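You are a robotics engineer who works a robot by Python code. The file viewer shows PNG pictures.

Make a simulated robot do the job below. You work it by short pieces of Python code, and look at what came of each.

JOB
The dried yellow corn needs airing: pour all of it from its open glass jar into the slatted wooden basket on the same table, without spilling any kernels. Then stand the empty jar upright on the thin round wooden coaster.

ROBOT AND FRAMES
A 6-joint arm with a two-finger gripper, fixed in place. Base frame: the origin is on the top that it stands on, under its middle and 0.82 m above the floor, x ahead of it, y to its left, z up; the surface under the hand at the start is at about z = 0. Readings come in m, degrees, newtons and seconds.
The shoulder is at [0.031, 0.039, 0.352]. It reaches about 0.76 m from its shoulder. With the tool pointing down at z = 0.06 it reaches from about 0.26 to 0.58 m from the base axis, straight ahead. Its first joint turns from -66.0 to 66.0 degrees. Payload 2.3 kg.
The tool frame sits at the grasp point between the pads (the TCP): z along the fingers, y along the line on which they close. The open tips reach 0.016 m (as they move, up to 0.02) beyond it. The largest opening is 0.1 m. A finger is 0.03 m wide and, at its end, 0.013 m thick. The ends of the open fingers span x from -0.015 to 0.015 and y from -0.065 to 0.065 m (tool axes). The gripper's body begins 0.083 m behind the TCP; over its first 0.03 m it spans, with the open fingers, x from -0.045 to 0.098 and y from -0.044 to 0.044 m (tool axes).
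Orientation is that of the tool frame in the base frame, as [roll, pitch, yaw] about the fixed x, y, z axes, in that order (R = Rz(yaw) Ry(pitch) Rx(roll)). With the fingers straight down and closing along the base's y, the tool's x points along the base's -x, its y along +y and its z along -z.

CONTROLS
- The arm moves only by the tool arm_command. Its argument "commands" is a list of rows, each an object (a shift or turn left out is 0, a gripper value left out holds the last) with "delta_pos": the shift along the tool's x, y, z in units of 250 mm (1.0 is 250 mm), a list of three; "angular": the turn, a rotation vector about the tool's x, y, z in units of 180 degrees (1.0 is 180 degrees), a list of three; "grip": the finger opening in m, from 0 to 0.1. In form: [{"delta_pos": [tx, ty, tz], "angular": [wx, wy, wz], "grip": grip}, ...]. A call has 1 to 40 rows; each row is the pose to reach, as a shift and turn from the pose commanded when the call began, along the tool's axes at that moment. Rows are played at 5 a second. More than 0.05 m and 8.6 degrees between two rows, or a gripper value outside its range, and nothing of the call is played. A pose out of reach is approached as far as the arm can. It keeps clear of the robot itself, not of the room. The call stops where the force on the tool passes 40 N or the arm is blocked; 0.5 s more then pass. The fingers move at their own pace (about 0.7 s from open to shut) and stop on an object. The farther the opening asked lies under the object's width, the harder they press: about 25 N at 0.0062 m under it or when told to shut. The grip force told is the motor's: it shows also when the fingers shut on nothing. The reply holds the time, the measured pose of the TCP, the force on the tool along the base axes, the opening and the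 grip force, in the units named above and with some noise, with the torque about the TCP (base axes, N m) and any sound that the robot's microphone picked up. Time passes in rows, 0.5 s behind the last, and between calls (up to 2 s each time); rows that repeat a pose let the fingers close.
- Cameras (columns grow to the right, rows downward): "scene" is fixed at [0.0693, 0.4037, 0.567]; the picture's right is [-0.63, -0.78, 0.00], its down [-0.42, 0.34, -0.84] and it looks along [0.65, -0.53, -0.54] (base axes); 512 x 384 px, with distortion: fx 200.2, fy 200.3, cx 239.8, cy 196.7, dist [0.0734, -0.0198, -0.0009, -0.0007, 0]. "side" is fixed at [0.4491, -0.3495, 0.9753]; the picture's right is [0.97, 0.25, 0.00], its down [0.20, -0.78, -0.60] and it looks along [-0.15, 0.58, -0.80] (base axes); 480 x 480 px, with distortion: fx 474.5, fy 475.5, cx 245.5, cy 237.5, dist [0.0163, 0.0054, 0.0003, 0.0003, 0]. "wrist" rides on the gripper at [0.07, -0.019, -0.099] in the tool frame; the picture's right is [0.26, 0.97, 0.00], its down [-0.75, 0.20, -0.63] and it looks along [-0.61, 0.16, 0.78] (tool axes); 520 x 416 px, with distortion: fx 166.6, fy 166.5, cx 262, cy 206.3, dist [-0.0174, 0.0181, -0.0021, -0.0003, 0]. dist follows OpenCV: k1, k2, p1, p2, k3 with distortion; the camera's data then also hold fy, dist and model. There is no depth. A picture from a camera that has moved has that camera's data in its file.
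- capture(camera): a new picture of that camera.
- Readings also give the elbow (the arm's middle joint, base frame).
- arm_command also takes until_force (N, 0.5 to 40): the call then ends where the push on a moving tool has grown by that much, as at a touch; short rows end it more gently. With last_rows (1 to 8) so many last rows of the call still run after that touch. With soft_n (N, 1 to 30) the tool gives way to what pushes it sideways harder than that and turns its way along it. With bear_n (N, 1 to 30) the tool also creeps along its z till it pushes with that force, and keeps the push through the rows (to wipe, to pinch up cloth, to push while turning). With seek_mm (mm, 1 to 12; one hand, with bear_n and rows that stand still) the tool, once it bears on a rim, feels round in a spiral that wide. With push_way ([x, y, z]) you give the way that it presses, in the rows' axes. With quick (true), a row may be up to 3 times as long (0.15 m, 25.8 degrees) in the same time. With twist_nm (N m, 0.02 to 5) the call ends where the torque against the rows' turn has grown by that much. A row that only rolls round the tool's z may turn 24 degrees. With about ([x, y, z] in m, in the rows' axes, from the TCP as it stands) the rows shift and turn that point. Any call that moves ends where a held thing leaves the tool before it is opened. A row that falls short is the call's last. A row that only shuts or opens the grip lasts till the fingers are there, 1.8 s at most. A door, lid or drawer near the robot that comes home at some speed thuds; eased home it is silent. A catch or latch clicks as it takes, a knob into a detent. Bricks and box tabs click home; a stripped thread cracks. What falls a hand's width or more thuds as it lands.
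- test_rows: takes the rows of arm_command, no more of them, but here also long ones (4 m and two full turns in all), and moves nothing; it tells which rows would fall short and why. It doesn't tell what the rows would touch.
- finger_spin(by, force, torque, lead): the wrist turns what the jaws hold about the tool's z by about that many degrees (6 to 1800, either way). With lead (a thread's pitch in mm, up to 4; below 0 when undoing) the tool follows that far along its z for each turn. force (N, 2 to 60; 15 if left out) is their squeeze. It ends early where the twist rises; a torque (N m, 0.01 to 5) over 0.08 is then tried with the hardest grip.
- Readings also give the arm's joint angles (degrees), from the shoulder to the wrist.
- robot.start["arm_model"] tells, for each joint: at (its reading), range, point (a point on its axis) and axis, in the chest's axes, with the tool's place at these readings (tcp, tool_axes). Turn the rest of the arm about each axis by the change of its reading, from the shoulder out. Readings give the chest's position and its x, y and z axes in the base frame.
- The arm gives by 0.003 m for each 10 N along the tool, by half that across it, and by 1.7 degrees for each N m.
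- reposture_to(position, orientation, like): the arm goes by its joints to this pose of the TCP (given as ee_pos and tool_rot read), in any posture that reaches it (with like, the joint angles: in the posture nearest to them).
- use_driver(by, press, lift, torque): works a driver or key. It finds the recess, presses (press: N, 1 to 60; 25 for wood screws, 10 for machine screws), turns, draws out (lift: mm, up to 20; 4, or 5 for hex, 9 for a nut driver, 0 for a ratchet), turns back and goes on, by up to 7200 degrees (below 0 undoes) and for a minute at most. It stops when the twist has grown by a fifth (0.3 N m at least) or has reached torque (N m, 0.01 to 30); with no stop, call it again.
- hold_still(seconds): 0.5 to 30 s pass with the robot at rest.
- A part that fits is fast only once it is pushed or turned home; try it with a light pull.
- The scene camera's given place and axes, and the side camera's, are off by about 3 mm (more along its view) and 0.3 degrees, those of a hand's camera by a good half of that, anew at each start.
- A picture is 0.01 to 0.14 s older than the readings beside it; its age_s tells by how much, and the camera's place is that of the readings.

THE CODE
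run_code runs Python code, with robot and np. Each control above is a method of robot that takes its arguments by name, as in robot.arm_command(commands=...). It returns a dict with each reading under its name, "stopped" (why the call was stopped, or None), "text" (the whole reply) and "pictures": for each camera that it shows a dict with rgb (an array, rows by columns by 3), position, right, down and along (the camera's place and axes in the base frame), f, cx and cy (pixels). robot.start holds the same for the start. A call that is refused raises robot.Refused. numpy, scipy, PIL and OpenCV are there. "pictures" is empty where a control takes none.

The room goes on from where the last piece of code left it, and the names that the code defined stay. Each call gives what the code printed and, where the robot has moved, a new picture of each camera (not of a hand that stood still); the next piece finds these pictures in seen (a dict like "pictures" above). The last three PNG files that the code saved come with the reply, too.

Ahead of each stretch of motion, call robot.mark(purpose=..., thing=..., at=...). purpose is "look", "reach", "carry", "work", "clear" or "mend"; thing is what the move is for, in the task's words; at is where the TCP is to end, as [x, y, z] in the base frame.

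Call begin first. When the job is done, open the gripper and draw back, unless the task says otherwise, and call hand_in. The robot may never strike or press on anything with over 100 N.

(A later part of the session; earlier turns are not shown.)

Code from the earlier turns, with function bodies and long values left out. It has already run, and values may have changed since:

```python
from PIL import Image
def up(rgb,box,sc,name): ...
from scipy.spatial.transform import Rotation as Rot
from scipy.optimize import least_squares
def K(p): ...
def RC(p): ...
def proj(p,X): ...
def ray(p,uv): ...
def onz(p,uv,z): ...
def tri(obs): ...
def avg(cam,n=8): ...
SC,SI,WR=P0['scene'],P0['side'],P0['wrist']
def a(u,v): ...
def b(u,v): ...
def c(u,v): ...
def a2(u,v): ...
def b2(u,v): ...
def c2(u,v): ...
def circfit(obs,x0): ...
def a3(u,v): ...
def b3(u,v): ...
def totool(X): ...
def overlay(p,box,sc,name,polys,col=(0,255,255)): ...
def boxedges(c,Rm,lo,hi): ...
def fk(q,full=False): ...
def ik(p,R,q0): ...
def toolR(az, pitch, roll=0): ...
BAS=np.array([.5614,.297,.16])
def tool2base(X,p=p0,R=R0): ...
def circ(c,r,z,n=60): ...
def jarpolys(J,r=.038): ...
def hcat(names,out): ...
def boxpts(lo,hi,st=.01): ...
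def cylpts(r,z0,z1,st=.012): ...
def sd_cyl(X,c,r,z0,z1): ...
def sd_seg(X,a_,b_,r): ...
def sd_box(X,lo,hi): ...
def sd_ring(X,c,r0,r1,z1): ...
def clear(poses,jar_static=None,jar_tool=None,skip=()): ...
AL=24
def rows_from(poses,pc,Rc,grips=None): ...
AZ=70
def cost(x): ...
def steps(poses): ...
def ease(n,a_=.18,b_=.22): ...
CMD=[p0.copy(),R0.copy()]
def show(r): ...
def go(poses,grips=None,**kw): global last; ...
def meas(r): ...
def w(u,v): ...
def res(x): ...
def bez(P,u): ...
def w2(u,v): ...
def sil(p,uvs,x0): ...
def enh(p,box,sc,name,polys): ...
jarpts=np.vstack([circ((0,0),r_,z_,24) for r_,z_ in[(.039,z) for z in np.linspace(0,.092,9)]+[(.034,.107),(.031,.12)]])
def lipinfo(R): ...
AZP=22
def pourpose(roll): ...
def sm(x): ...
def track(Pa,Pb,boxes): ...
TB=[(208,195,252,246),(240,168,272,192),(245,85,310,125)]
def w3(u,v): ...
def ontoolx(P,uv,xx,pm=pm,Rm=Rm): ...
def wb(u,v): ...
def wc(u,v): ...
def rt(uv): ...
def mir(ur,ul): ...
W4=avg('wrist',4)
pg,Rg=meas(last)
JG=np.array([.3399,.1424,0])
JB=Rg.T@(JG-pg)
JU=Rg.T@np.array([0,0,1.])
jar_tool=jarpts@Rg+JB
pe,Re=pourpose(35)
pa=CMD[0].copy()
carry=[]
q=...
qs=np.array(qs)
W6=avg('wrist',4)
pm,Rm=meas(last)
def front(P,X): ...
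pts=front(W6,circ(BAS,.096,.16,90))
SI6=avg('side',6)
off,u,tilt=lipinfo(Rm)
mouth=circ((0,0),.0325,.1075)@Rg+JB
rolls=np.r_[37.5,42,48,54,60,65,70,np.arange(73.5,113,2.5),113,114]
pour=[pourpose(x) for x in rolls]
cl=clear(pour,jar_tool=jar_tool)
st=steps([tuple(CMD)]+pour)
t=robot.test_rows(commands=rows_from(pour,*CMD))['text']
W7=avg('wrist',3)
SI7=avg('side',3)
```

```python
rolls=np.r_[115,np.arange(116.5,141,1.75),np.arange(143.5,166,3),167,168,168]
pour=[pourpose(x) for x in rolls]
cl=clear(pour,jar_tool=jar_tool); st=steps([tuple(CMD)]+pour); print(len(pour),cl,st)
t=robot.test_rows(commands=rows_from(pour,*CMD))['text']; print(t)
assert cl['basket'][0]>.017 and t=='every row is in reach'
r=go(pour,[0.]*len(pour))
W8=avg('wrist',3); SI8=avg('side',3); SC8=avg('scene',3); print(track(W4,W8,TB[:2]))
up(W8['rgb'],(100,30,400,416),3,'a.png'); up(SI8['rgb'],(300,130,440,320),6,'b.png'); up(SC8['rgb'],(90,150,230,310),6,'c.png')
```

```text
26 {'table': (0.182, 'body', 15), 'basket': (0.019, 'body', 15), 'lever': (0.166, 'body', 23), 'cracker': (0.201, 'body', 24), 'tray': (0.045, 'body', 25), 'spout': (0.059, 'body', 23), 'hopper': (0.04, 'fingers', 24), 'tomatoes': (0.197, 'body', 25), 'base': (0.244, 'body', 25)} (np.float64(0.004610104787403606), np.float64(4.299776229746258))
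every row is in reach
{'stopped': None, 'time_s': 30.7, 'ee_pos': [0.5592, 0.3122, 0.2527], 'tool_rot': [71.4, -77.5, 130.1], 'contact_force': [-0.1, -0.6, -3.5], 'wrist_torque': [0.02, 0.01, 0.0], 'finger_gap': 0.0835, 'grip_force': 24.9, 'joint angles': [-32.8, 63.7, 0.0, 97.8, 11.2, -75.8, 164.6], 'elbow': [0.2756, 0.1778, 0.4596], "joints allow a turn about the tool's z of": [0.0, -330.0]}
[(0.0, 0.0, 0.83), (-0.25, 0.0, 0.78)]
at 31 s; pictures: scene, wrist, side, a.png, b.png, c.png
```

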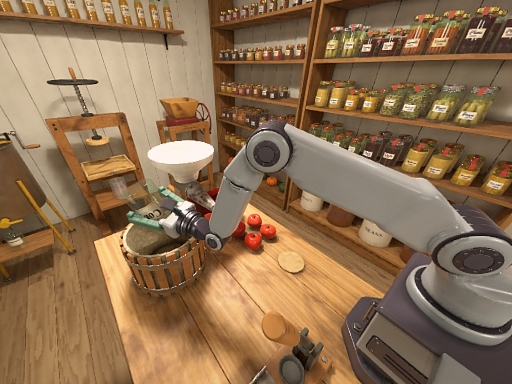

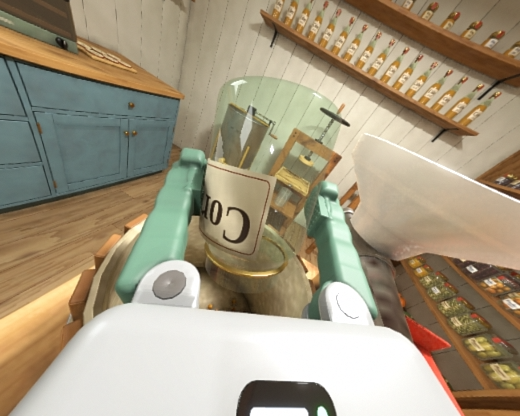

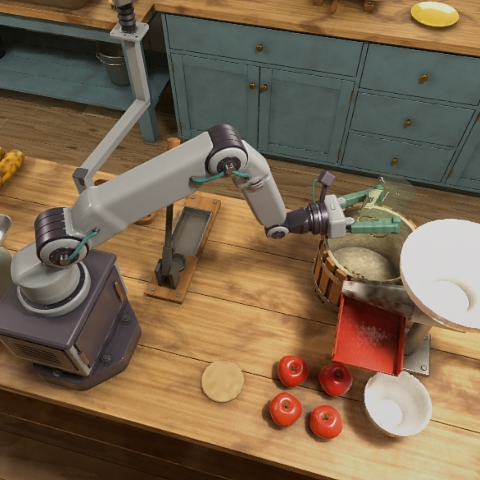

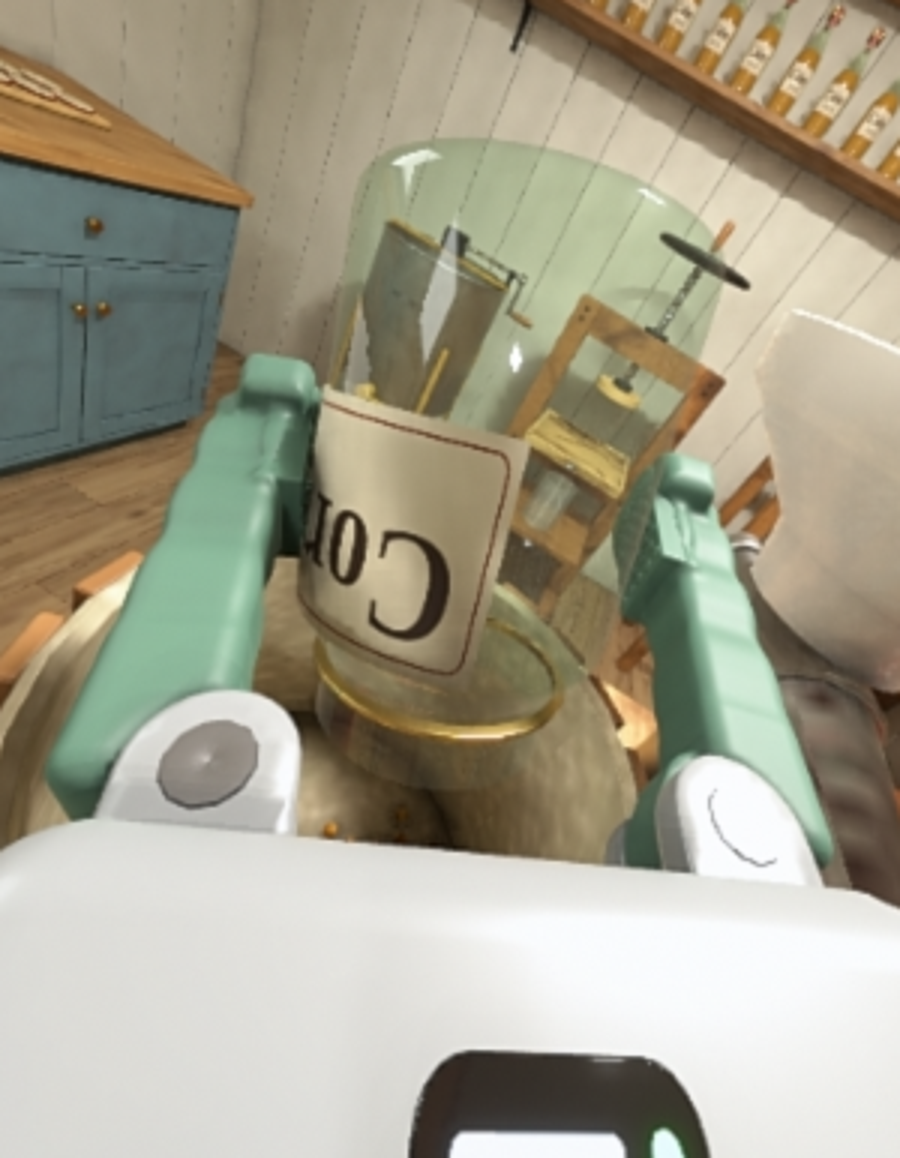

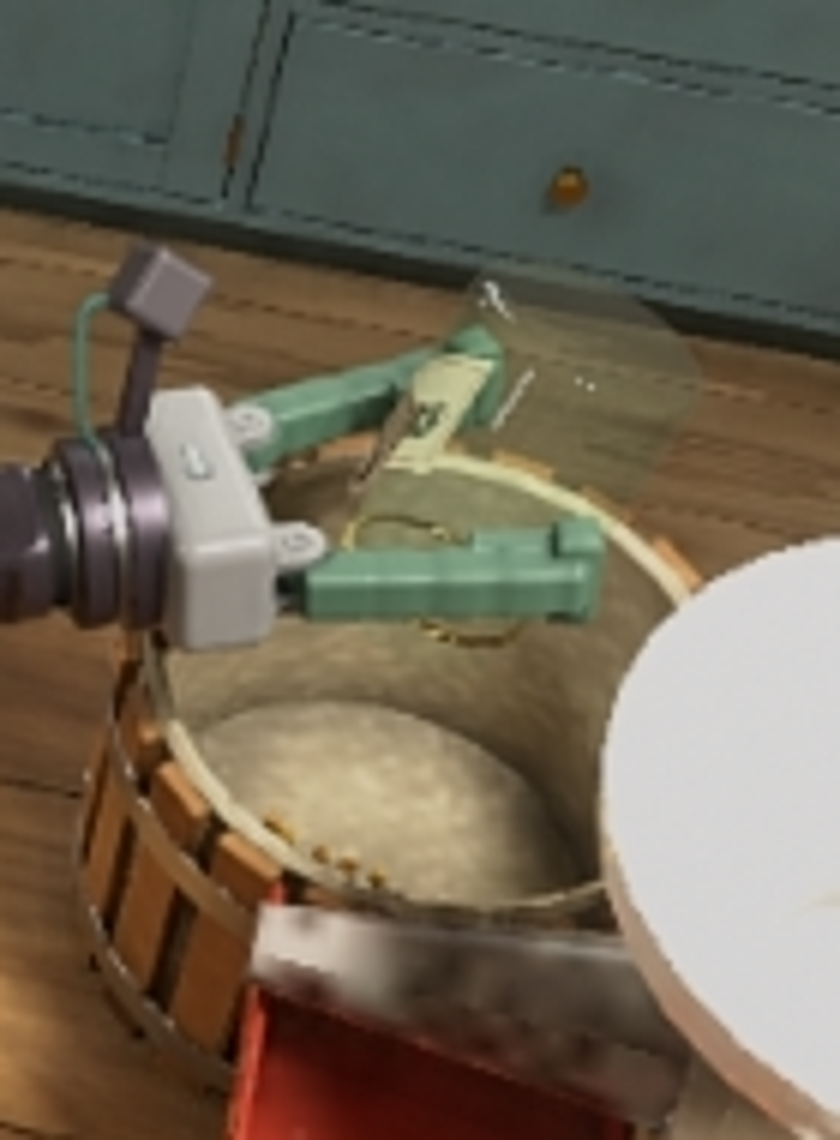

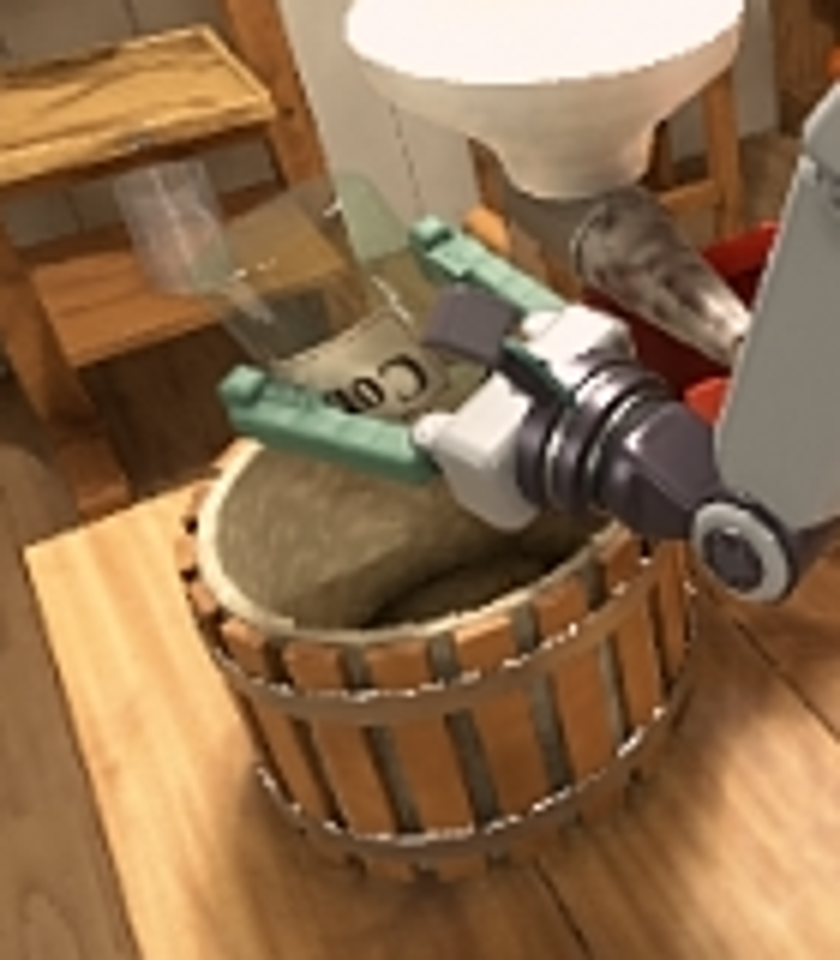

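```python
W8=avg('wrist',8); SI8=avg('side',8)
pm,Rm=meas(last)
def jw(X,pm,Rm): return (np.array(X)@Rg+JB)@Rm.T+pm
sh=[jw(circ((0,0),.035,.092,24),pm,Rm),jw(circ((0,0),.028,.105,24),pm,Rm)]
low=[X[np.argsort(X[:,2])[:5]] for X in sh]
pl=[x[None] for X in low for x in X]
overlay(W8,(190,195,310,305),8,'a.png',pl); overlay(SI8,(345,170,425,250),12,'b.png',pl)
# coaster, with each camera's local offset taken from the jar ring seen at the start
ring0=np.array([[.3432,.1482,.1070]])
for P,uv,cuv in((SI,a(304,442),a(171.5,806)),(SC,b(745,660),b(955.5,659)),(WR,c(477,412),c(210,213))):
    d=proj(P,ring0)[0]-uv; print(d.round(2),onz(P,cuv+d,.005).round(4),onz(P,cuv,.005).round(4))
```

```text
[ 1.13 -0.8 ] [[ 0.3161 -0.0218  0.005 ]] [[ 0.3143 -0.024   0.005 ]]
[0.32 0.4 ] [[ 0.3147 -0.021   0.005 ]] [[ 0.3165 -0.0215  0.005 ]]
[-1.11  0.48] [[ 0.3148 -0.0223  0.005 ]] [[ 0.3128 -0.0192  0.005 ]]
at 31 s; pictures: a.png, b.png
```

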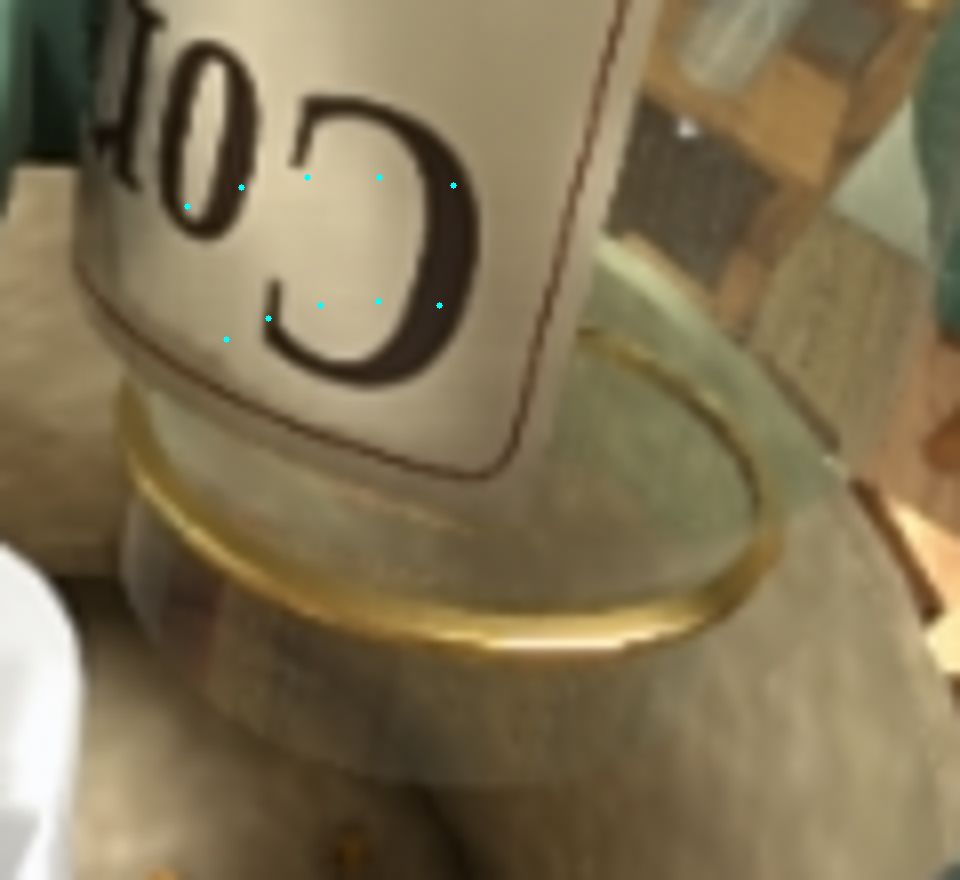

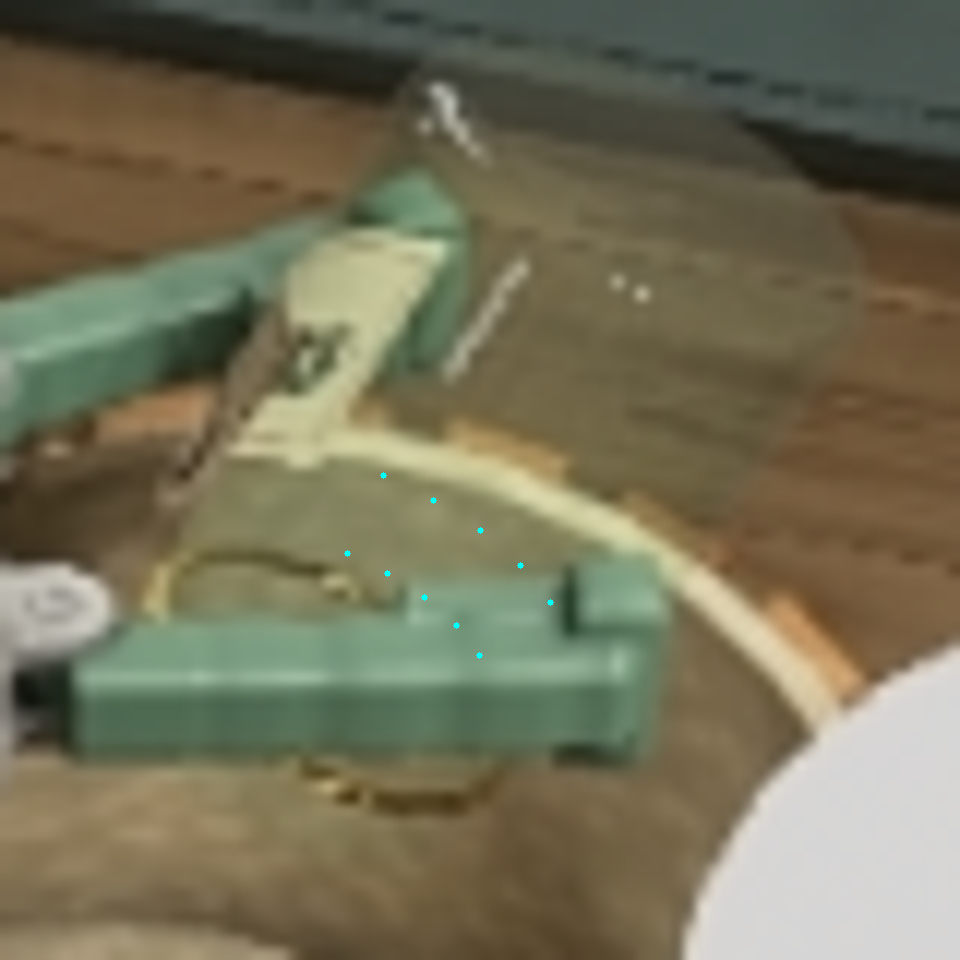

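```python
COA=np.array([.3152,-.0217,.005]); AZC=65
RC_=toolR(AZC,AL)
PC=COA-RC_@JB; print('place TCP',PC)
pa=CMD[0].copy(); PH=PC+[0,0,.014]
ctrl=[pa,np.array([.55,.36,.285]),np.array([.47,.36,.30]),np.array([.37,.16,.30]),PC+[0.01,0.01,.15],PH]
def retpose(u):
    p=bez(ctrl,u); roll=168*(1-np.clip(u/.62,0,1))**1.25
    pit=np.interp(roll,[0,35,70,110,168],[AL,20,12,4,-4]); az=AZP+(AZC-AZP)*sm((u-.2)/.6)
    return p,toolR(az,pit,roll)
q=[-32.8,63.7,97.8,11.2,-75.8,164.6]
for u in np.linspace(0,1,21):
    p,R=retpose(u); q,e=ik(p,R,q); off,uu,tilt=lipinfo(R); cl=clear([(p,R)],jar_tool=jar_tool); k=min(cl,key=lambda k:cl[k][0])
    print(round(u,2),p.round(3),q.round(0),'tilt',round(tilt),'lip r',round(np.hypot(*(p+off-BAS)[:2]),3),k,cl[k][:2])
```

```text
place TCP [ 0.31432064 -0.02257002  0.06729711]
0.0 [0.559 0.312 0.251] [-33.  64.  97.  11. -76. 164.] tilt 157 lip r 0.018 basket (0.023, 'body')
0.05 [0.555 0.323 0.259] [-34.  61.  98.  13. -72. 147.] tilt 144 lip r 0.018 basket (0.028, 'body')
0.1 [0.548 0.33  0.266] [-36.  59. 100.  15. -68. 130.] tilt 130 lip r 0.019 basket (0.036, 'body')
0.15 [0.538 0.333 0.272] [-37.  56. 102.  16. -66. 113.] tilt 115 lip r 0.027 basket (0.048, 'body')
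0.2 [0.526 0.332 0.277] [-37.  52. 106.  17. -64.  97.] tilt 100 lip r 0.042 basket (0.06, 'fingers')
0.25 [0.512 0.325 0.281] [-37.  48. 111.  17. -61.  82.] tilt 85 lip r 0.059 basket (0.061, 'fingers')
0.3 [0.496 0.314 0.283] [-36.  44. 116.  13. -60.  69.] tilt 70 lip r 0.076 basket (0.063, 'jar')
0.35 [0.479 0.298 0.284] [-34.  40. 122.   6. -58.  58.] tilt 56 lip r 0.094 basket (0.054, 'jar')
0.4 [0.462 0.278 0.284] [-30.  36. 128.  -4. -57.  47.] tilt 43 lip r 0.112 basket (0.048, 'jar')
0.45 [0.444 0.253 0.281] [-24.  33. 134. -15. -57.  37.] tilt 31 lip r 0.131 basket (0.045, 'jar')
0.5 [0.426 0.226 0.276] [-18.  32. 138. -28. -60.  27.] tilt 20 lip r 0.155 basket (0.045, 'jar')
0.55 [0.409 0.196 0.269] [-10.  32. 141. -41. -62.  16.] tilt 10 lip r 0.182 basket (0.051, 'jar')
0.6 [0.393 0.164 0.26 ] [ -1.  33. 143. -54. -64.   6.] tilt 2 lip r 0.213 spout (0.059, 'fingers')
0.65 [0.377 0.132 0.248] [  7.  36. 143. -66. -65.   1.] tilt 0 lip r 0.268 spout (0.073, 'fingers')
0.7 [0.363 0.1   0.233] [ 15.  40. 141. -76. -66.  -1.] tilt 0 lip r 0.3 tray (0.091, 'fingers')
0.75 [0.35  0.069 0.215] [ 22.  44. 139. -84. -66.  -4.] tilt 0 lip r 0.331 tomatoes (0.092, 'jar')
0.8 [0.339 0.041 0.194] [ 28.  49. 137. -90. -66.  -7.] tilt 0 lip r 0.359 tomatoes (0.078, 'jar')
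0.85 [0.33  0.017 0.171] [ 33.  55. 134. -94. -65. -10.] tilt 0 lip r 0.383 tomatoes (0.065, 'jar')
0.9 [ 0.323 -0.003  0.144] [ 37.  61. 130. -96. -64. -12.] tilt 0 lip r 0.402 tomatoes (0.058, 'jar')
0.95 [ 0.318 -0.016  0.114] [ 39.  67. 126. -98. -63. -14.] tilt 0 lip r 0.416 tomatoes (0.05, 'fingers')
1.0 [ 0.314 -0.023  0.081] [ 41.  74. 121. -99. -63. -16.] tilt 0 lip r 0.423 table (0.019, 'jar')
at 31 s; pictures: none, as the robot has not moved
```

```python
def resample(f,u0,u1,dr=7.6,dp=.028,a_=.15,b_=.15):
    U=np.linspace(u0,u1,300); F=[f(u) for u in U]
    d=[max(np.linalg.norm(F[i+1][0]-F[i][0])/dp,np.degrees(Rot.from_matrix(F[i+1][1]@F[i][1].T).magnitude())/dr) for i in range(len(U)-1)]
    S=np.r_[0,np.cumsum(d)]; n=int(np.ceil(S[-1]/(1-(a_+b_)/2)))
    return [f(u) for u in np.interp(ease(n,a_,b_)[1:]*S[-1],S,U)]
back1=resample(retpose,0,.3)
print(len(back1),steps([tuple(CMD)]+back1)); t=robot.test_rows(commands=rows_from(back1,*CMD))['text']; print(t); assert t=='every row is in reach'
robot.mark(purpose='carry',thing='the empty jar, to the round wooden coaster',at=PC.round(4).tolist())
r=go(back1,[0.]*len(back1))
W9=avg('wrist',4); SI9=avg('side',4); print(track(W4,W9,TB[:2]))
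up(W9['rgb'],(0,0,400,330),3,'a.png'); up(SI9['rgb'],(280,140,440,320),6,'b.png')
```

```text
15 (np.float64(0.008622361594972669), np.float64(7.24922022098718))
every row is in reach
{'stopped': None, 'time_s': 34.2, 'ee_pos': [0.496, 0.3137, 0.2835], 'tool_rot': [101.9, 16.4, 118.6], 'contact_force': [-0.1, -0.5, -2.0], 'wrist_torque': [-0.06, 0.04, -0.01], 'finger_gap': 0.0835, 'grip_force': 24.3, 'joint angles': [-36.2, 44.0, 0.0, 116.6, 12.4, -59.8, 69.1], 'elbow': [0.2204, 0.1625, 0.5455], "joints allow a turn about the tool's z of": [100.0, -240.0]}
[(0.0, 0.0, 0.67), (0.0, 0.0, 0.59)]
at 34 s; pictures: scene, wrist, side, a.png, b.png
```

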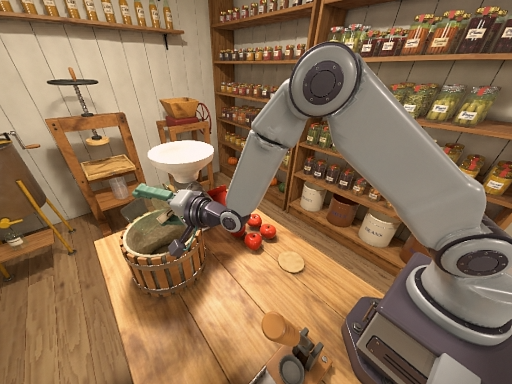

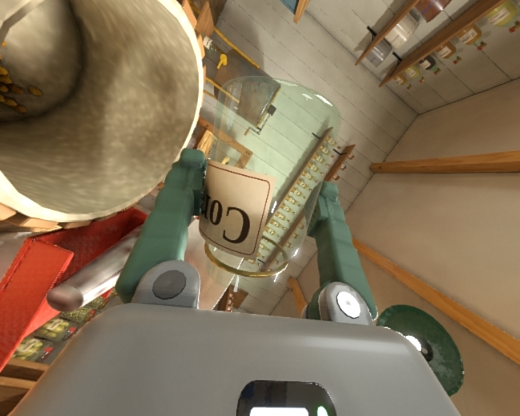

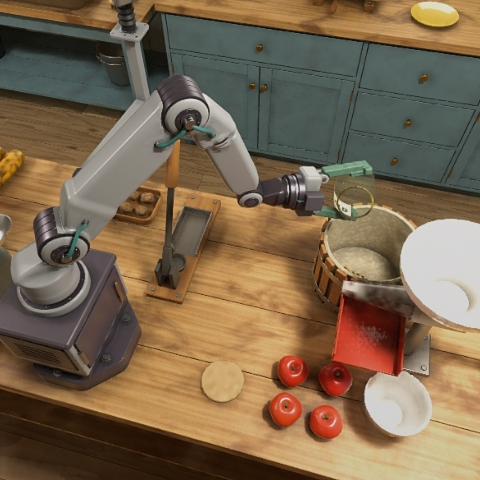

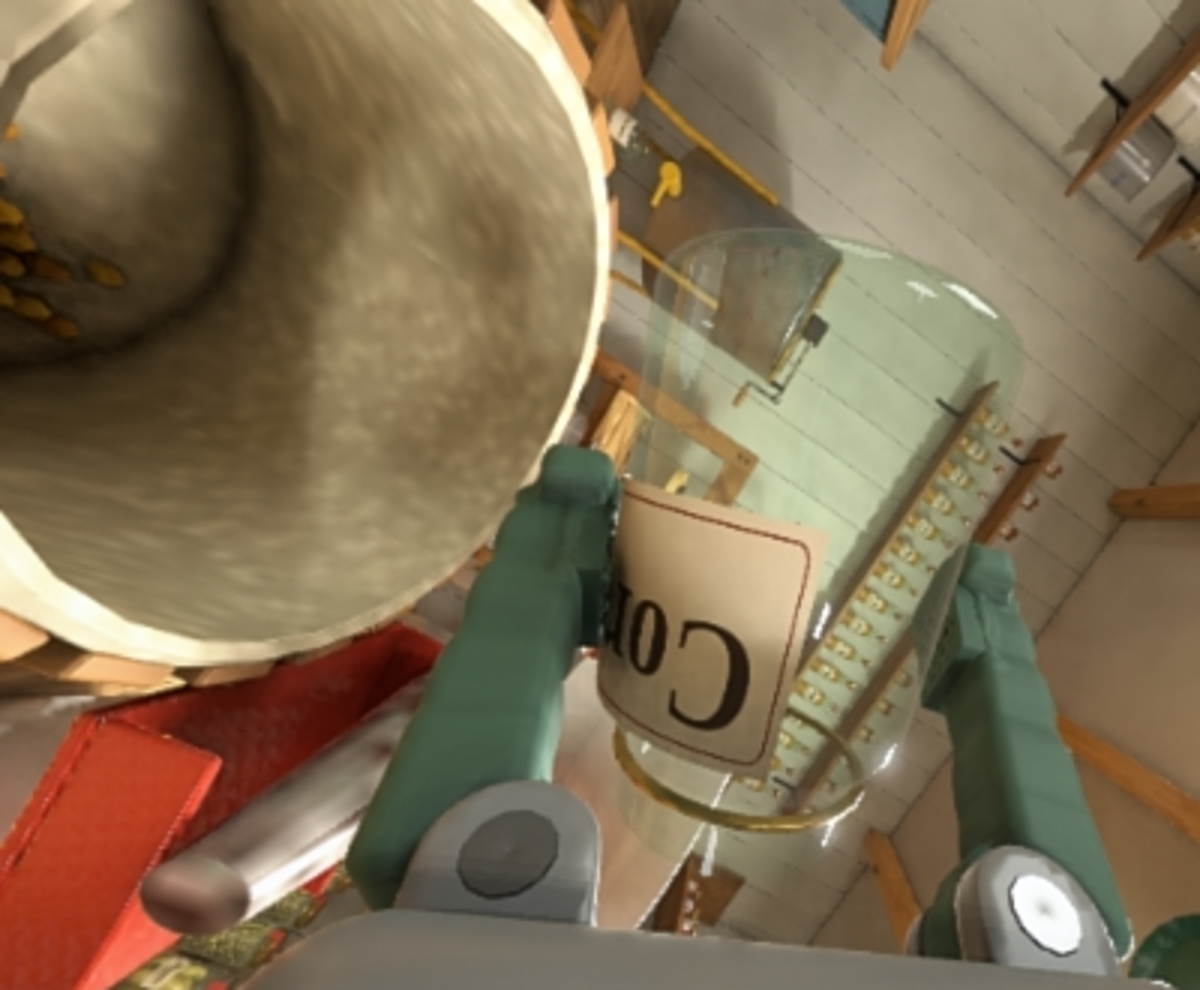

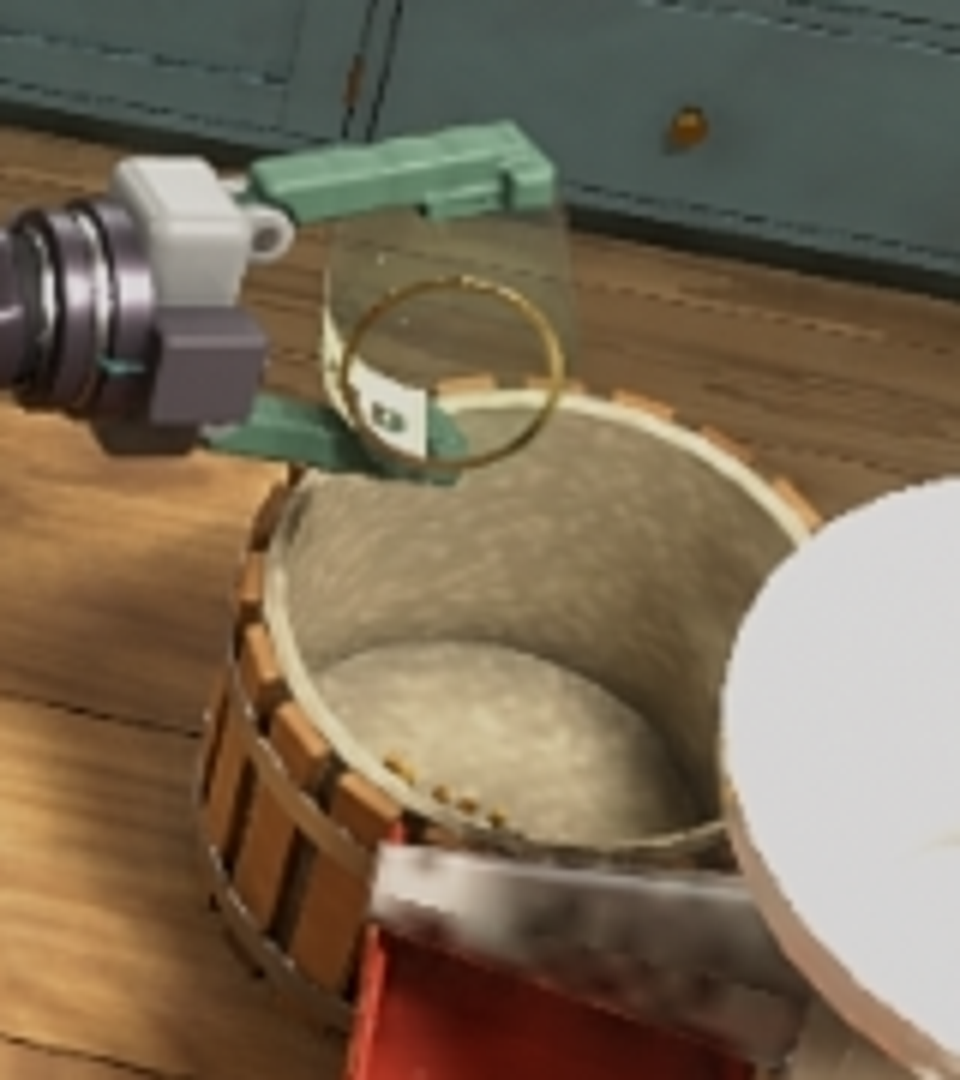

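```python
back2=resample(retpose,.3,1,dp=.026,a_=.12,b_=.3)
print(len(back2),steps([tuple(CMD)]+back2),clear(back2,jar_tool=jar_tool)); t=robot.test_rows(commands=rows_from(back2,*CMD))['text']; print(t); assert t=='every row is in reach'
r=go(back2,[0.]*len(back2))
W10=avg('wrist',4); SI10=avg('side',4); SC10=avg('scene',4); print(track(W4,W10,TB[:2]))
pm,Rm=meas(last); jb=pm+Rm@JB; print('jar bottom',jb,'axis',Rm@JU)
overlay(W10,(170,10,400,200),5,'a.png',[circ(COA,.044,.005)])
overlay(SC10,(250,205,350,295),10,'b.png',[])
```

```text
29 (np.float64(0.02422765929837311), np.float64(7.082364449081711)) {'table': (0.019, 'jar', 28), 'basket': (0.044, 'jar', 7), 'lever': (0.119, 'body', 0), 'cracker': (0.142, 'fingers', 28), 'tray': (0.062, 'fingers', 8), 'spout': (0.054, 'fingers', 11), 'hopper': (0.089, 'jar', 0), 'tomatoes': (0.043, 'fingers', 28), 'base': (0.106, 'body', 22)}
every row is in reach
{'stopped': None, 'time_s': 40.3, 'ee_pos': [0.3141, -0.0227, 0.0821], 'tool_rot': [-179.8, 66.0, -114.9], 'contact_force': [0.2, 0.0, -2.4], 'wrist_torque': [-0.01, -0.01, 0.03], 'finger_gap': 0.0835, 'grip_force': 25.1, 'joint angles': [40.6, 73.6, 0.0, 121.2, -98.5, -62.9, -16.2], 'elbow': [0.2599, -0.226, 0.4124], "joints allow a turn about the tool's z of": [180.0, -150.0]}
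[(0.0, 0.0, 0.92), (-0.25, 0.0, 0.52)]
jar bottom [ 0.31506078 -0.02186862  0.01980357] axis [-4.60470757e-03  2.35789899e-04  9.99989370e-01]
at 40 s; pictures: scene, wrist, side, a.png, b.png
```

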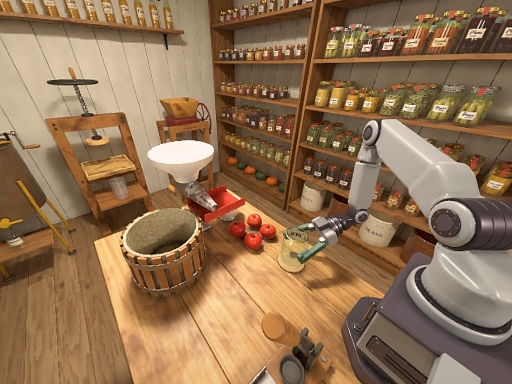

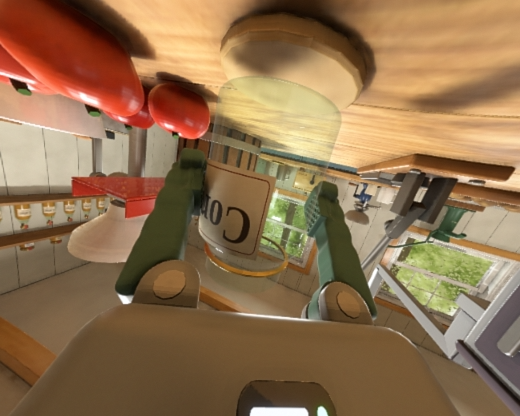

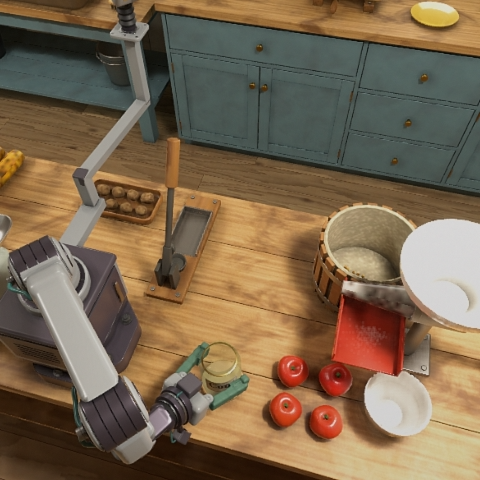

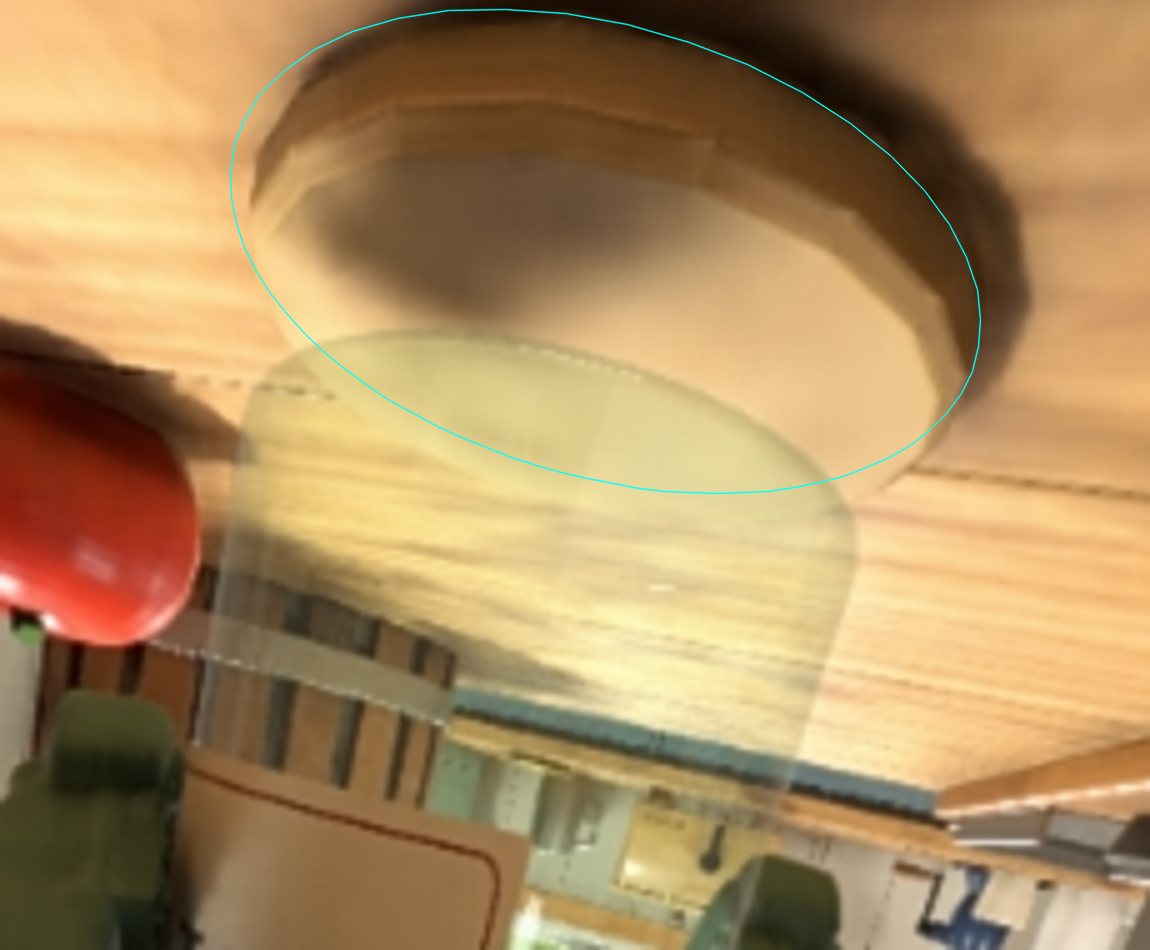

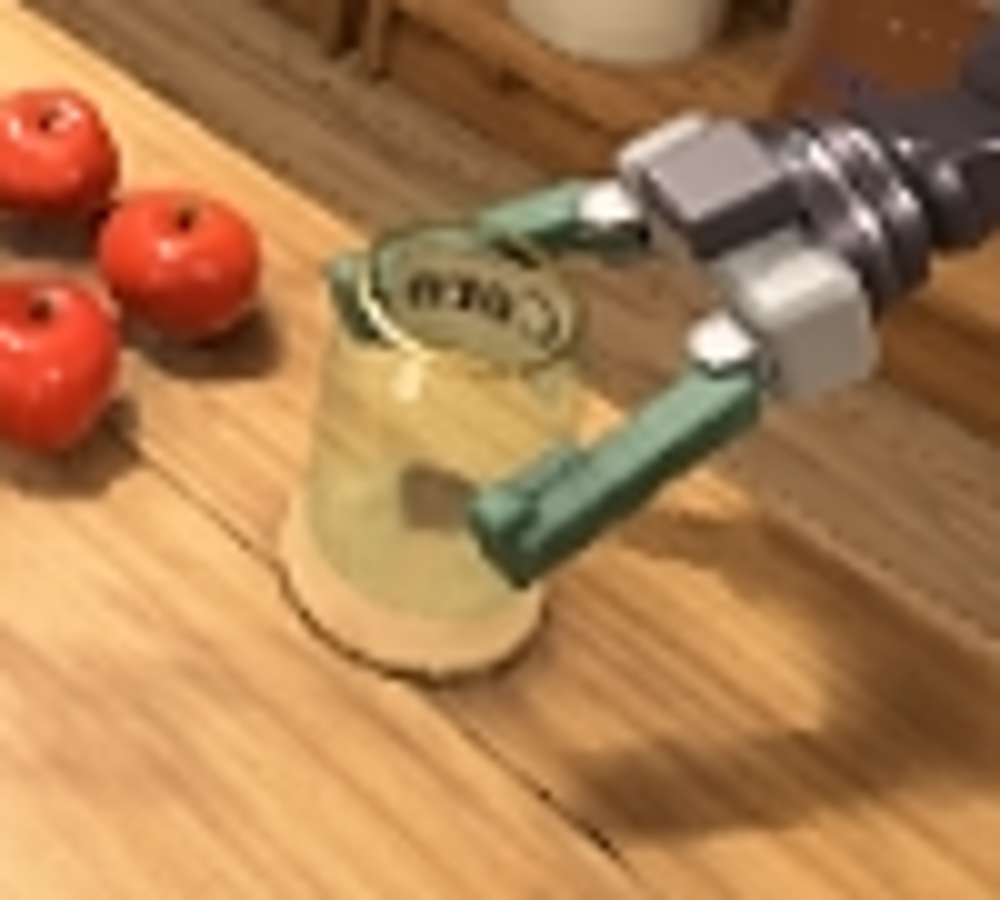

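```python
def w10(u,v): return np.array([170+u/5-.5,10+v/5-.5])
top=[w10(395,152),w10(545,152),w10(700,190),w10(835,255),w10(915,330),w10(938,400),w10(305,190),w10(268,245),w10(290,335),w10(440,445),w10(880,488)]
for z in(.006,.008,.010,.012):
    X=onz(W10,top,z); o=least_squares(lambda x:np.hypot(X[:,0]-x[0],X[:,1]-x[1])-x[2],[.315,-.02,.04]); print(z,o.x.round(4),np.abs(o.fun).max().round(4))
print(sil(W10,[w10(238,450),w10(222,590),w10(203,720),w10(852,580),w10(822,680),w10(793,775)],[.315,-.02,0,0]))
for P,uv,cuv in((SI,a(304,442),a(171.5,806)),(SC,b(745,660),b(955.5,659)),(WR,c(477,412),c(210,213))):
    d=proj(P,ring0)[0]-uv; print(onz(P,cuv+d,.007).round(4))
```

```text
0.006 [ 0.3163 -0.0119  0.0431] 0.0022
0.008 [ 0.3149 -0.0166  0.0415] 0.0022
0.01 [ 0.3135 -0.0213  0.0399] 0.0021
0.012 [ 0.3121 -0.026   0.0383] 0.002
(array([ 0.31437084, -0.02103345, -0.02560653,  0.01252312]), array([ 0.0001, -0.0002,  0.0001, -0.    ,  0.    , -0.    ]))
[[ 0.3164 -0.0225  0.007 ]]
[[ 0.3138 -0.0195  0.007 ]]
[[ 0.3142 -0.0211  0.007 ]]
at 40 s; pictures: none, as the robot has not moved
```

```python
pa=CMD[0].copy()
dz=[.002,.005,.0075,.009,.010,.011,.012,.013,.014,.015,.016]
r=go([(pa+[-.0005,.0004,-z],RC_) for z in dz],[0.]*len(dz),until_force=2.5)
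print(r['text'])
W11=avg('wrist',4); print(track(W4,W11,TB[:2])); up(W11['rgb'],(170,30,400,200),5,'a.png')
```

```text
{'stopped': "stopped in row 8: the force on the tool changed by as much as was asked; the commanded pose now lies on the row's line, as far along as the tool got", 'time_s': 42.3, 'ee_pos': [0.3145, -0.022, 0.0719], 'tool_rot': [-179.9, 66.0, -114.9], 'contact_force': [-0.4, 0.1, -1.7], 'wrist_torque': [0.02, 0.04, -0.02], 'finger_gap': 0.0835, 'grip_force': 24.6, 'joint angles': [40.6, 75.8, 0.0, 119.6, -98.2, -62.8, -16.8], 'elbow': [0.261, -0.2239, 0.3997], "joints allow a turn about the tool's z of": [190.0, -150.0], 'stopped in row 8': "the force on the tool changed by as much as was asked; the commanded pose now lies on the row's line, as far along as the tool got"}
time_s: 42.3
ee_pos: [0.3145, -0.022, 0.0719]
tool_rot: [-179.9, 66.0, -114.9]
contact_force: [-0.4, 0.1, -1.7]
wrist_torque: [0.02, 0.04, -0.02]
finger_gap: 0.0835
grip_force: 24.6
joint angles: [40.6, 75.8, 0.0, 119.6, -98.2, -62.8, -16.8]
elbow: [0.261, -0.2239, 0.3997]
joints allow a turn about the tool's z of: [190.0, -150.0]
chest position: [-0.0004, -0.0002, 0.3519]
chest axes: [[1.0, 0.0, 0.0], [0.0, 1.0, 0.0], [0.0, 0.0, 1.0]]
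stopped in row 8: the force on the tool changed by as much as was asked; the commanded pose now lies on the row's line, as far along as the tool got
[(0.0, 0.0, 0.93), (-0.25, 0.0, 0.54)]
at 42 s; pictures: scene, wrist, side, a.png
```

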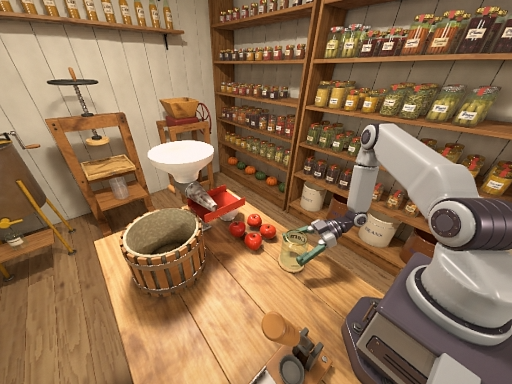

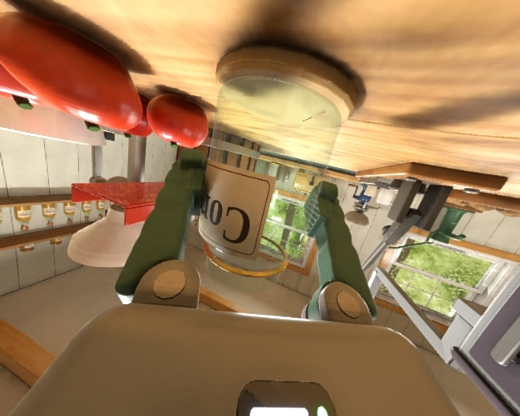

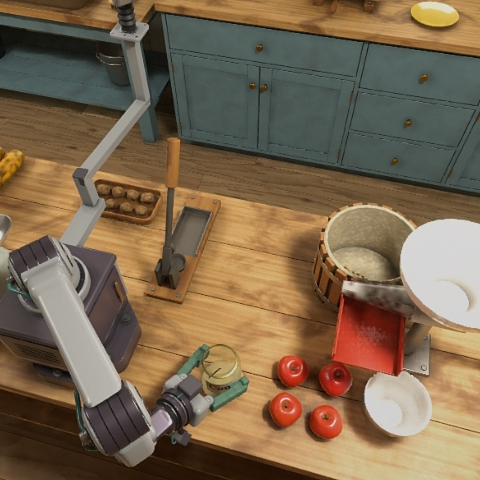

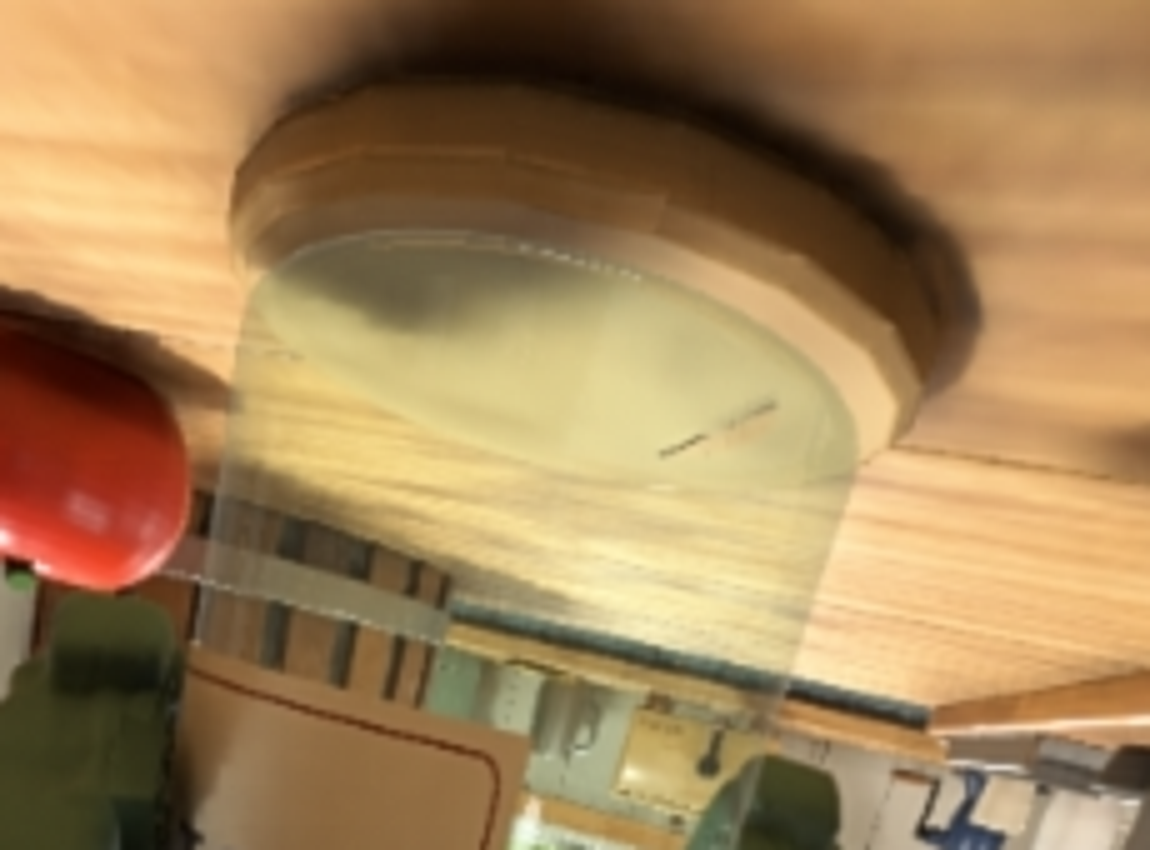

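```python
pa=CMD[0].copy(); Ra=CMD[1].copy(); hc=np.array([np.cos(np.radians(AZC)),np.sin(np.radians(AZC)),0])
pend=pa-.095*hc+[0,0,.10]
ret=[(bez([pa,pa-.065*hc+[0,0,.03],pend],u),Ra) for u in ease(9,.35,.35)[1:]]
q,e=ik(pend,Ra,[40,75,120,-98,-63,-17]); print(q.round(),clear(ret))
poses=[(pa,Ra)]*2+ret
t=robot.test_rows(commands=rows_from(poses,*CMD))['text']; print(t); assert t=='every row is in reach'
robot.mark(purpose='clear',thing='the empty jar on the coaster',at=pend.round(4).tolist())
r=go(poses,[.1]*len(poses))
SI12=avg('side',6); SC12=avg('scene',6)
up(SI12['rgb'],(180,180,480,460),4,'a.png'); up(SC12['rgb'],(90,130,350,340),4,'b.png')
d=np.abs(SI12['rgb'].astype(int)-SI['rgb']).max(2); Image.fromarray(np.clip(d*4,0,255).astype(np.uint8)).resize((960,960)).save('c.png')
```

```text
[  56.   55.  123. -122.  -67.    2.] {'table': (0.029, 'cam', 0), 'basket': (0.259, 'fingers', 0), 'lever': (0.187, 'fingers', 0), 'cracker': (0.142, 'fingers', 0), 'tray': (0.146, 'fingers', 0), 'spout': (0.23, 'fingers', 0), 'hopper': (0.302, 'fingers', 0), 'tomatoes': (0.044, 'fingers', 0), 'base': (0.092, 'fingers', 6)}
every row is in reach
{'stopped': None, 'time_s': 45.1, 'ee_pos': [0.2738, -0.1081, 0.1714], 'tool_rot': [180.0, 65.8, -115.0], 'contact_force': [0.7, 0.4, 0.6], 'wrist_torque': [0.01, 0.03, 0.0], 'finger_gap': 0.0997, 'grip_force': 0.0, 'joint angles': [56.1, 55.2, 0.0, 123.2, -121.7, -66.8, 1.6], 'elbow': [0.1711, -0.2558, 0.4986], "joints allow a turn about the tool's z of": [170.0, -170.0]}
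at 45 s; pictures: scene, wrist, side, a.png, b.png, c.png
```

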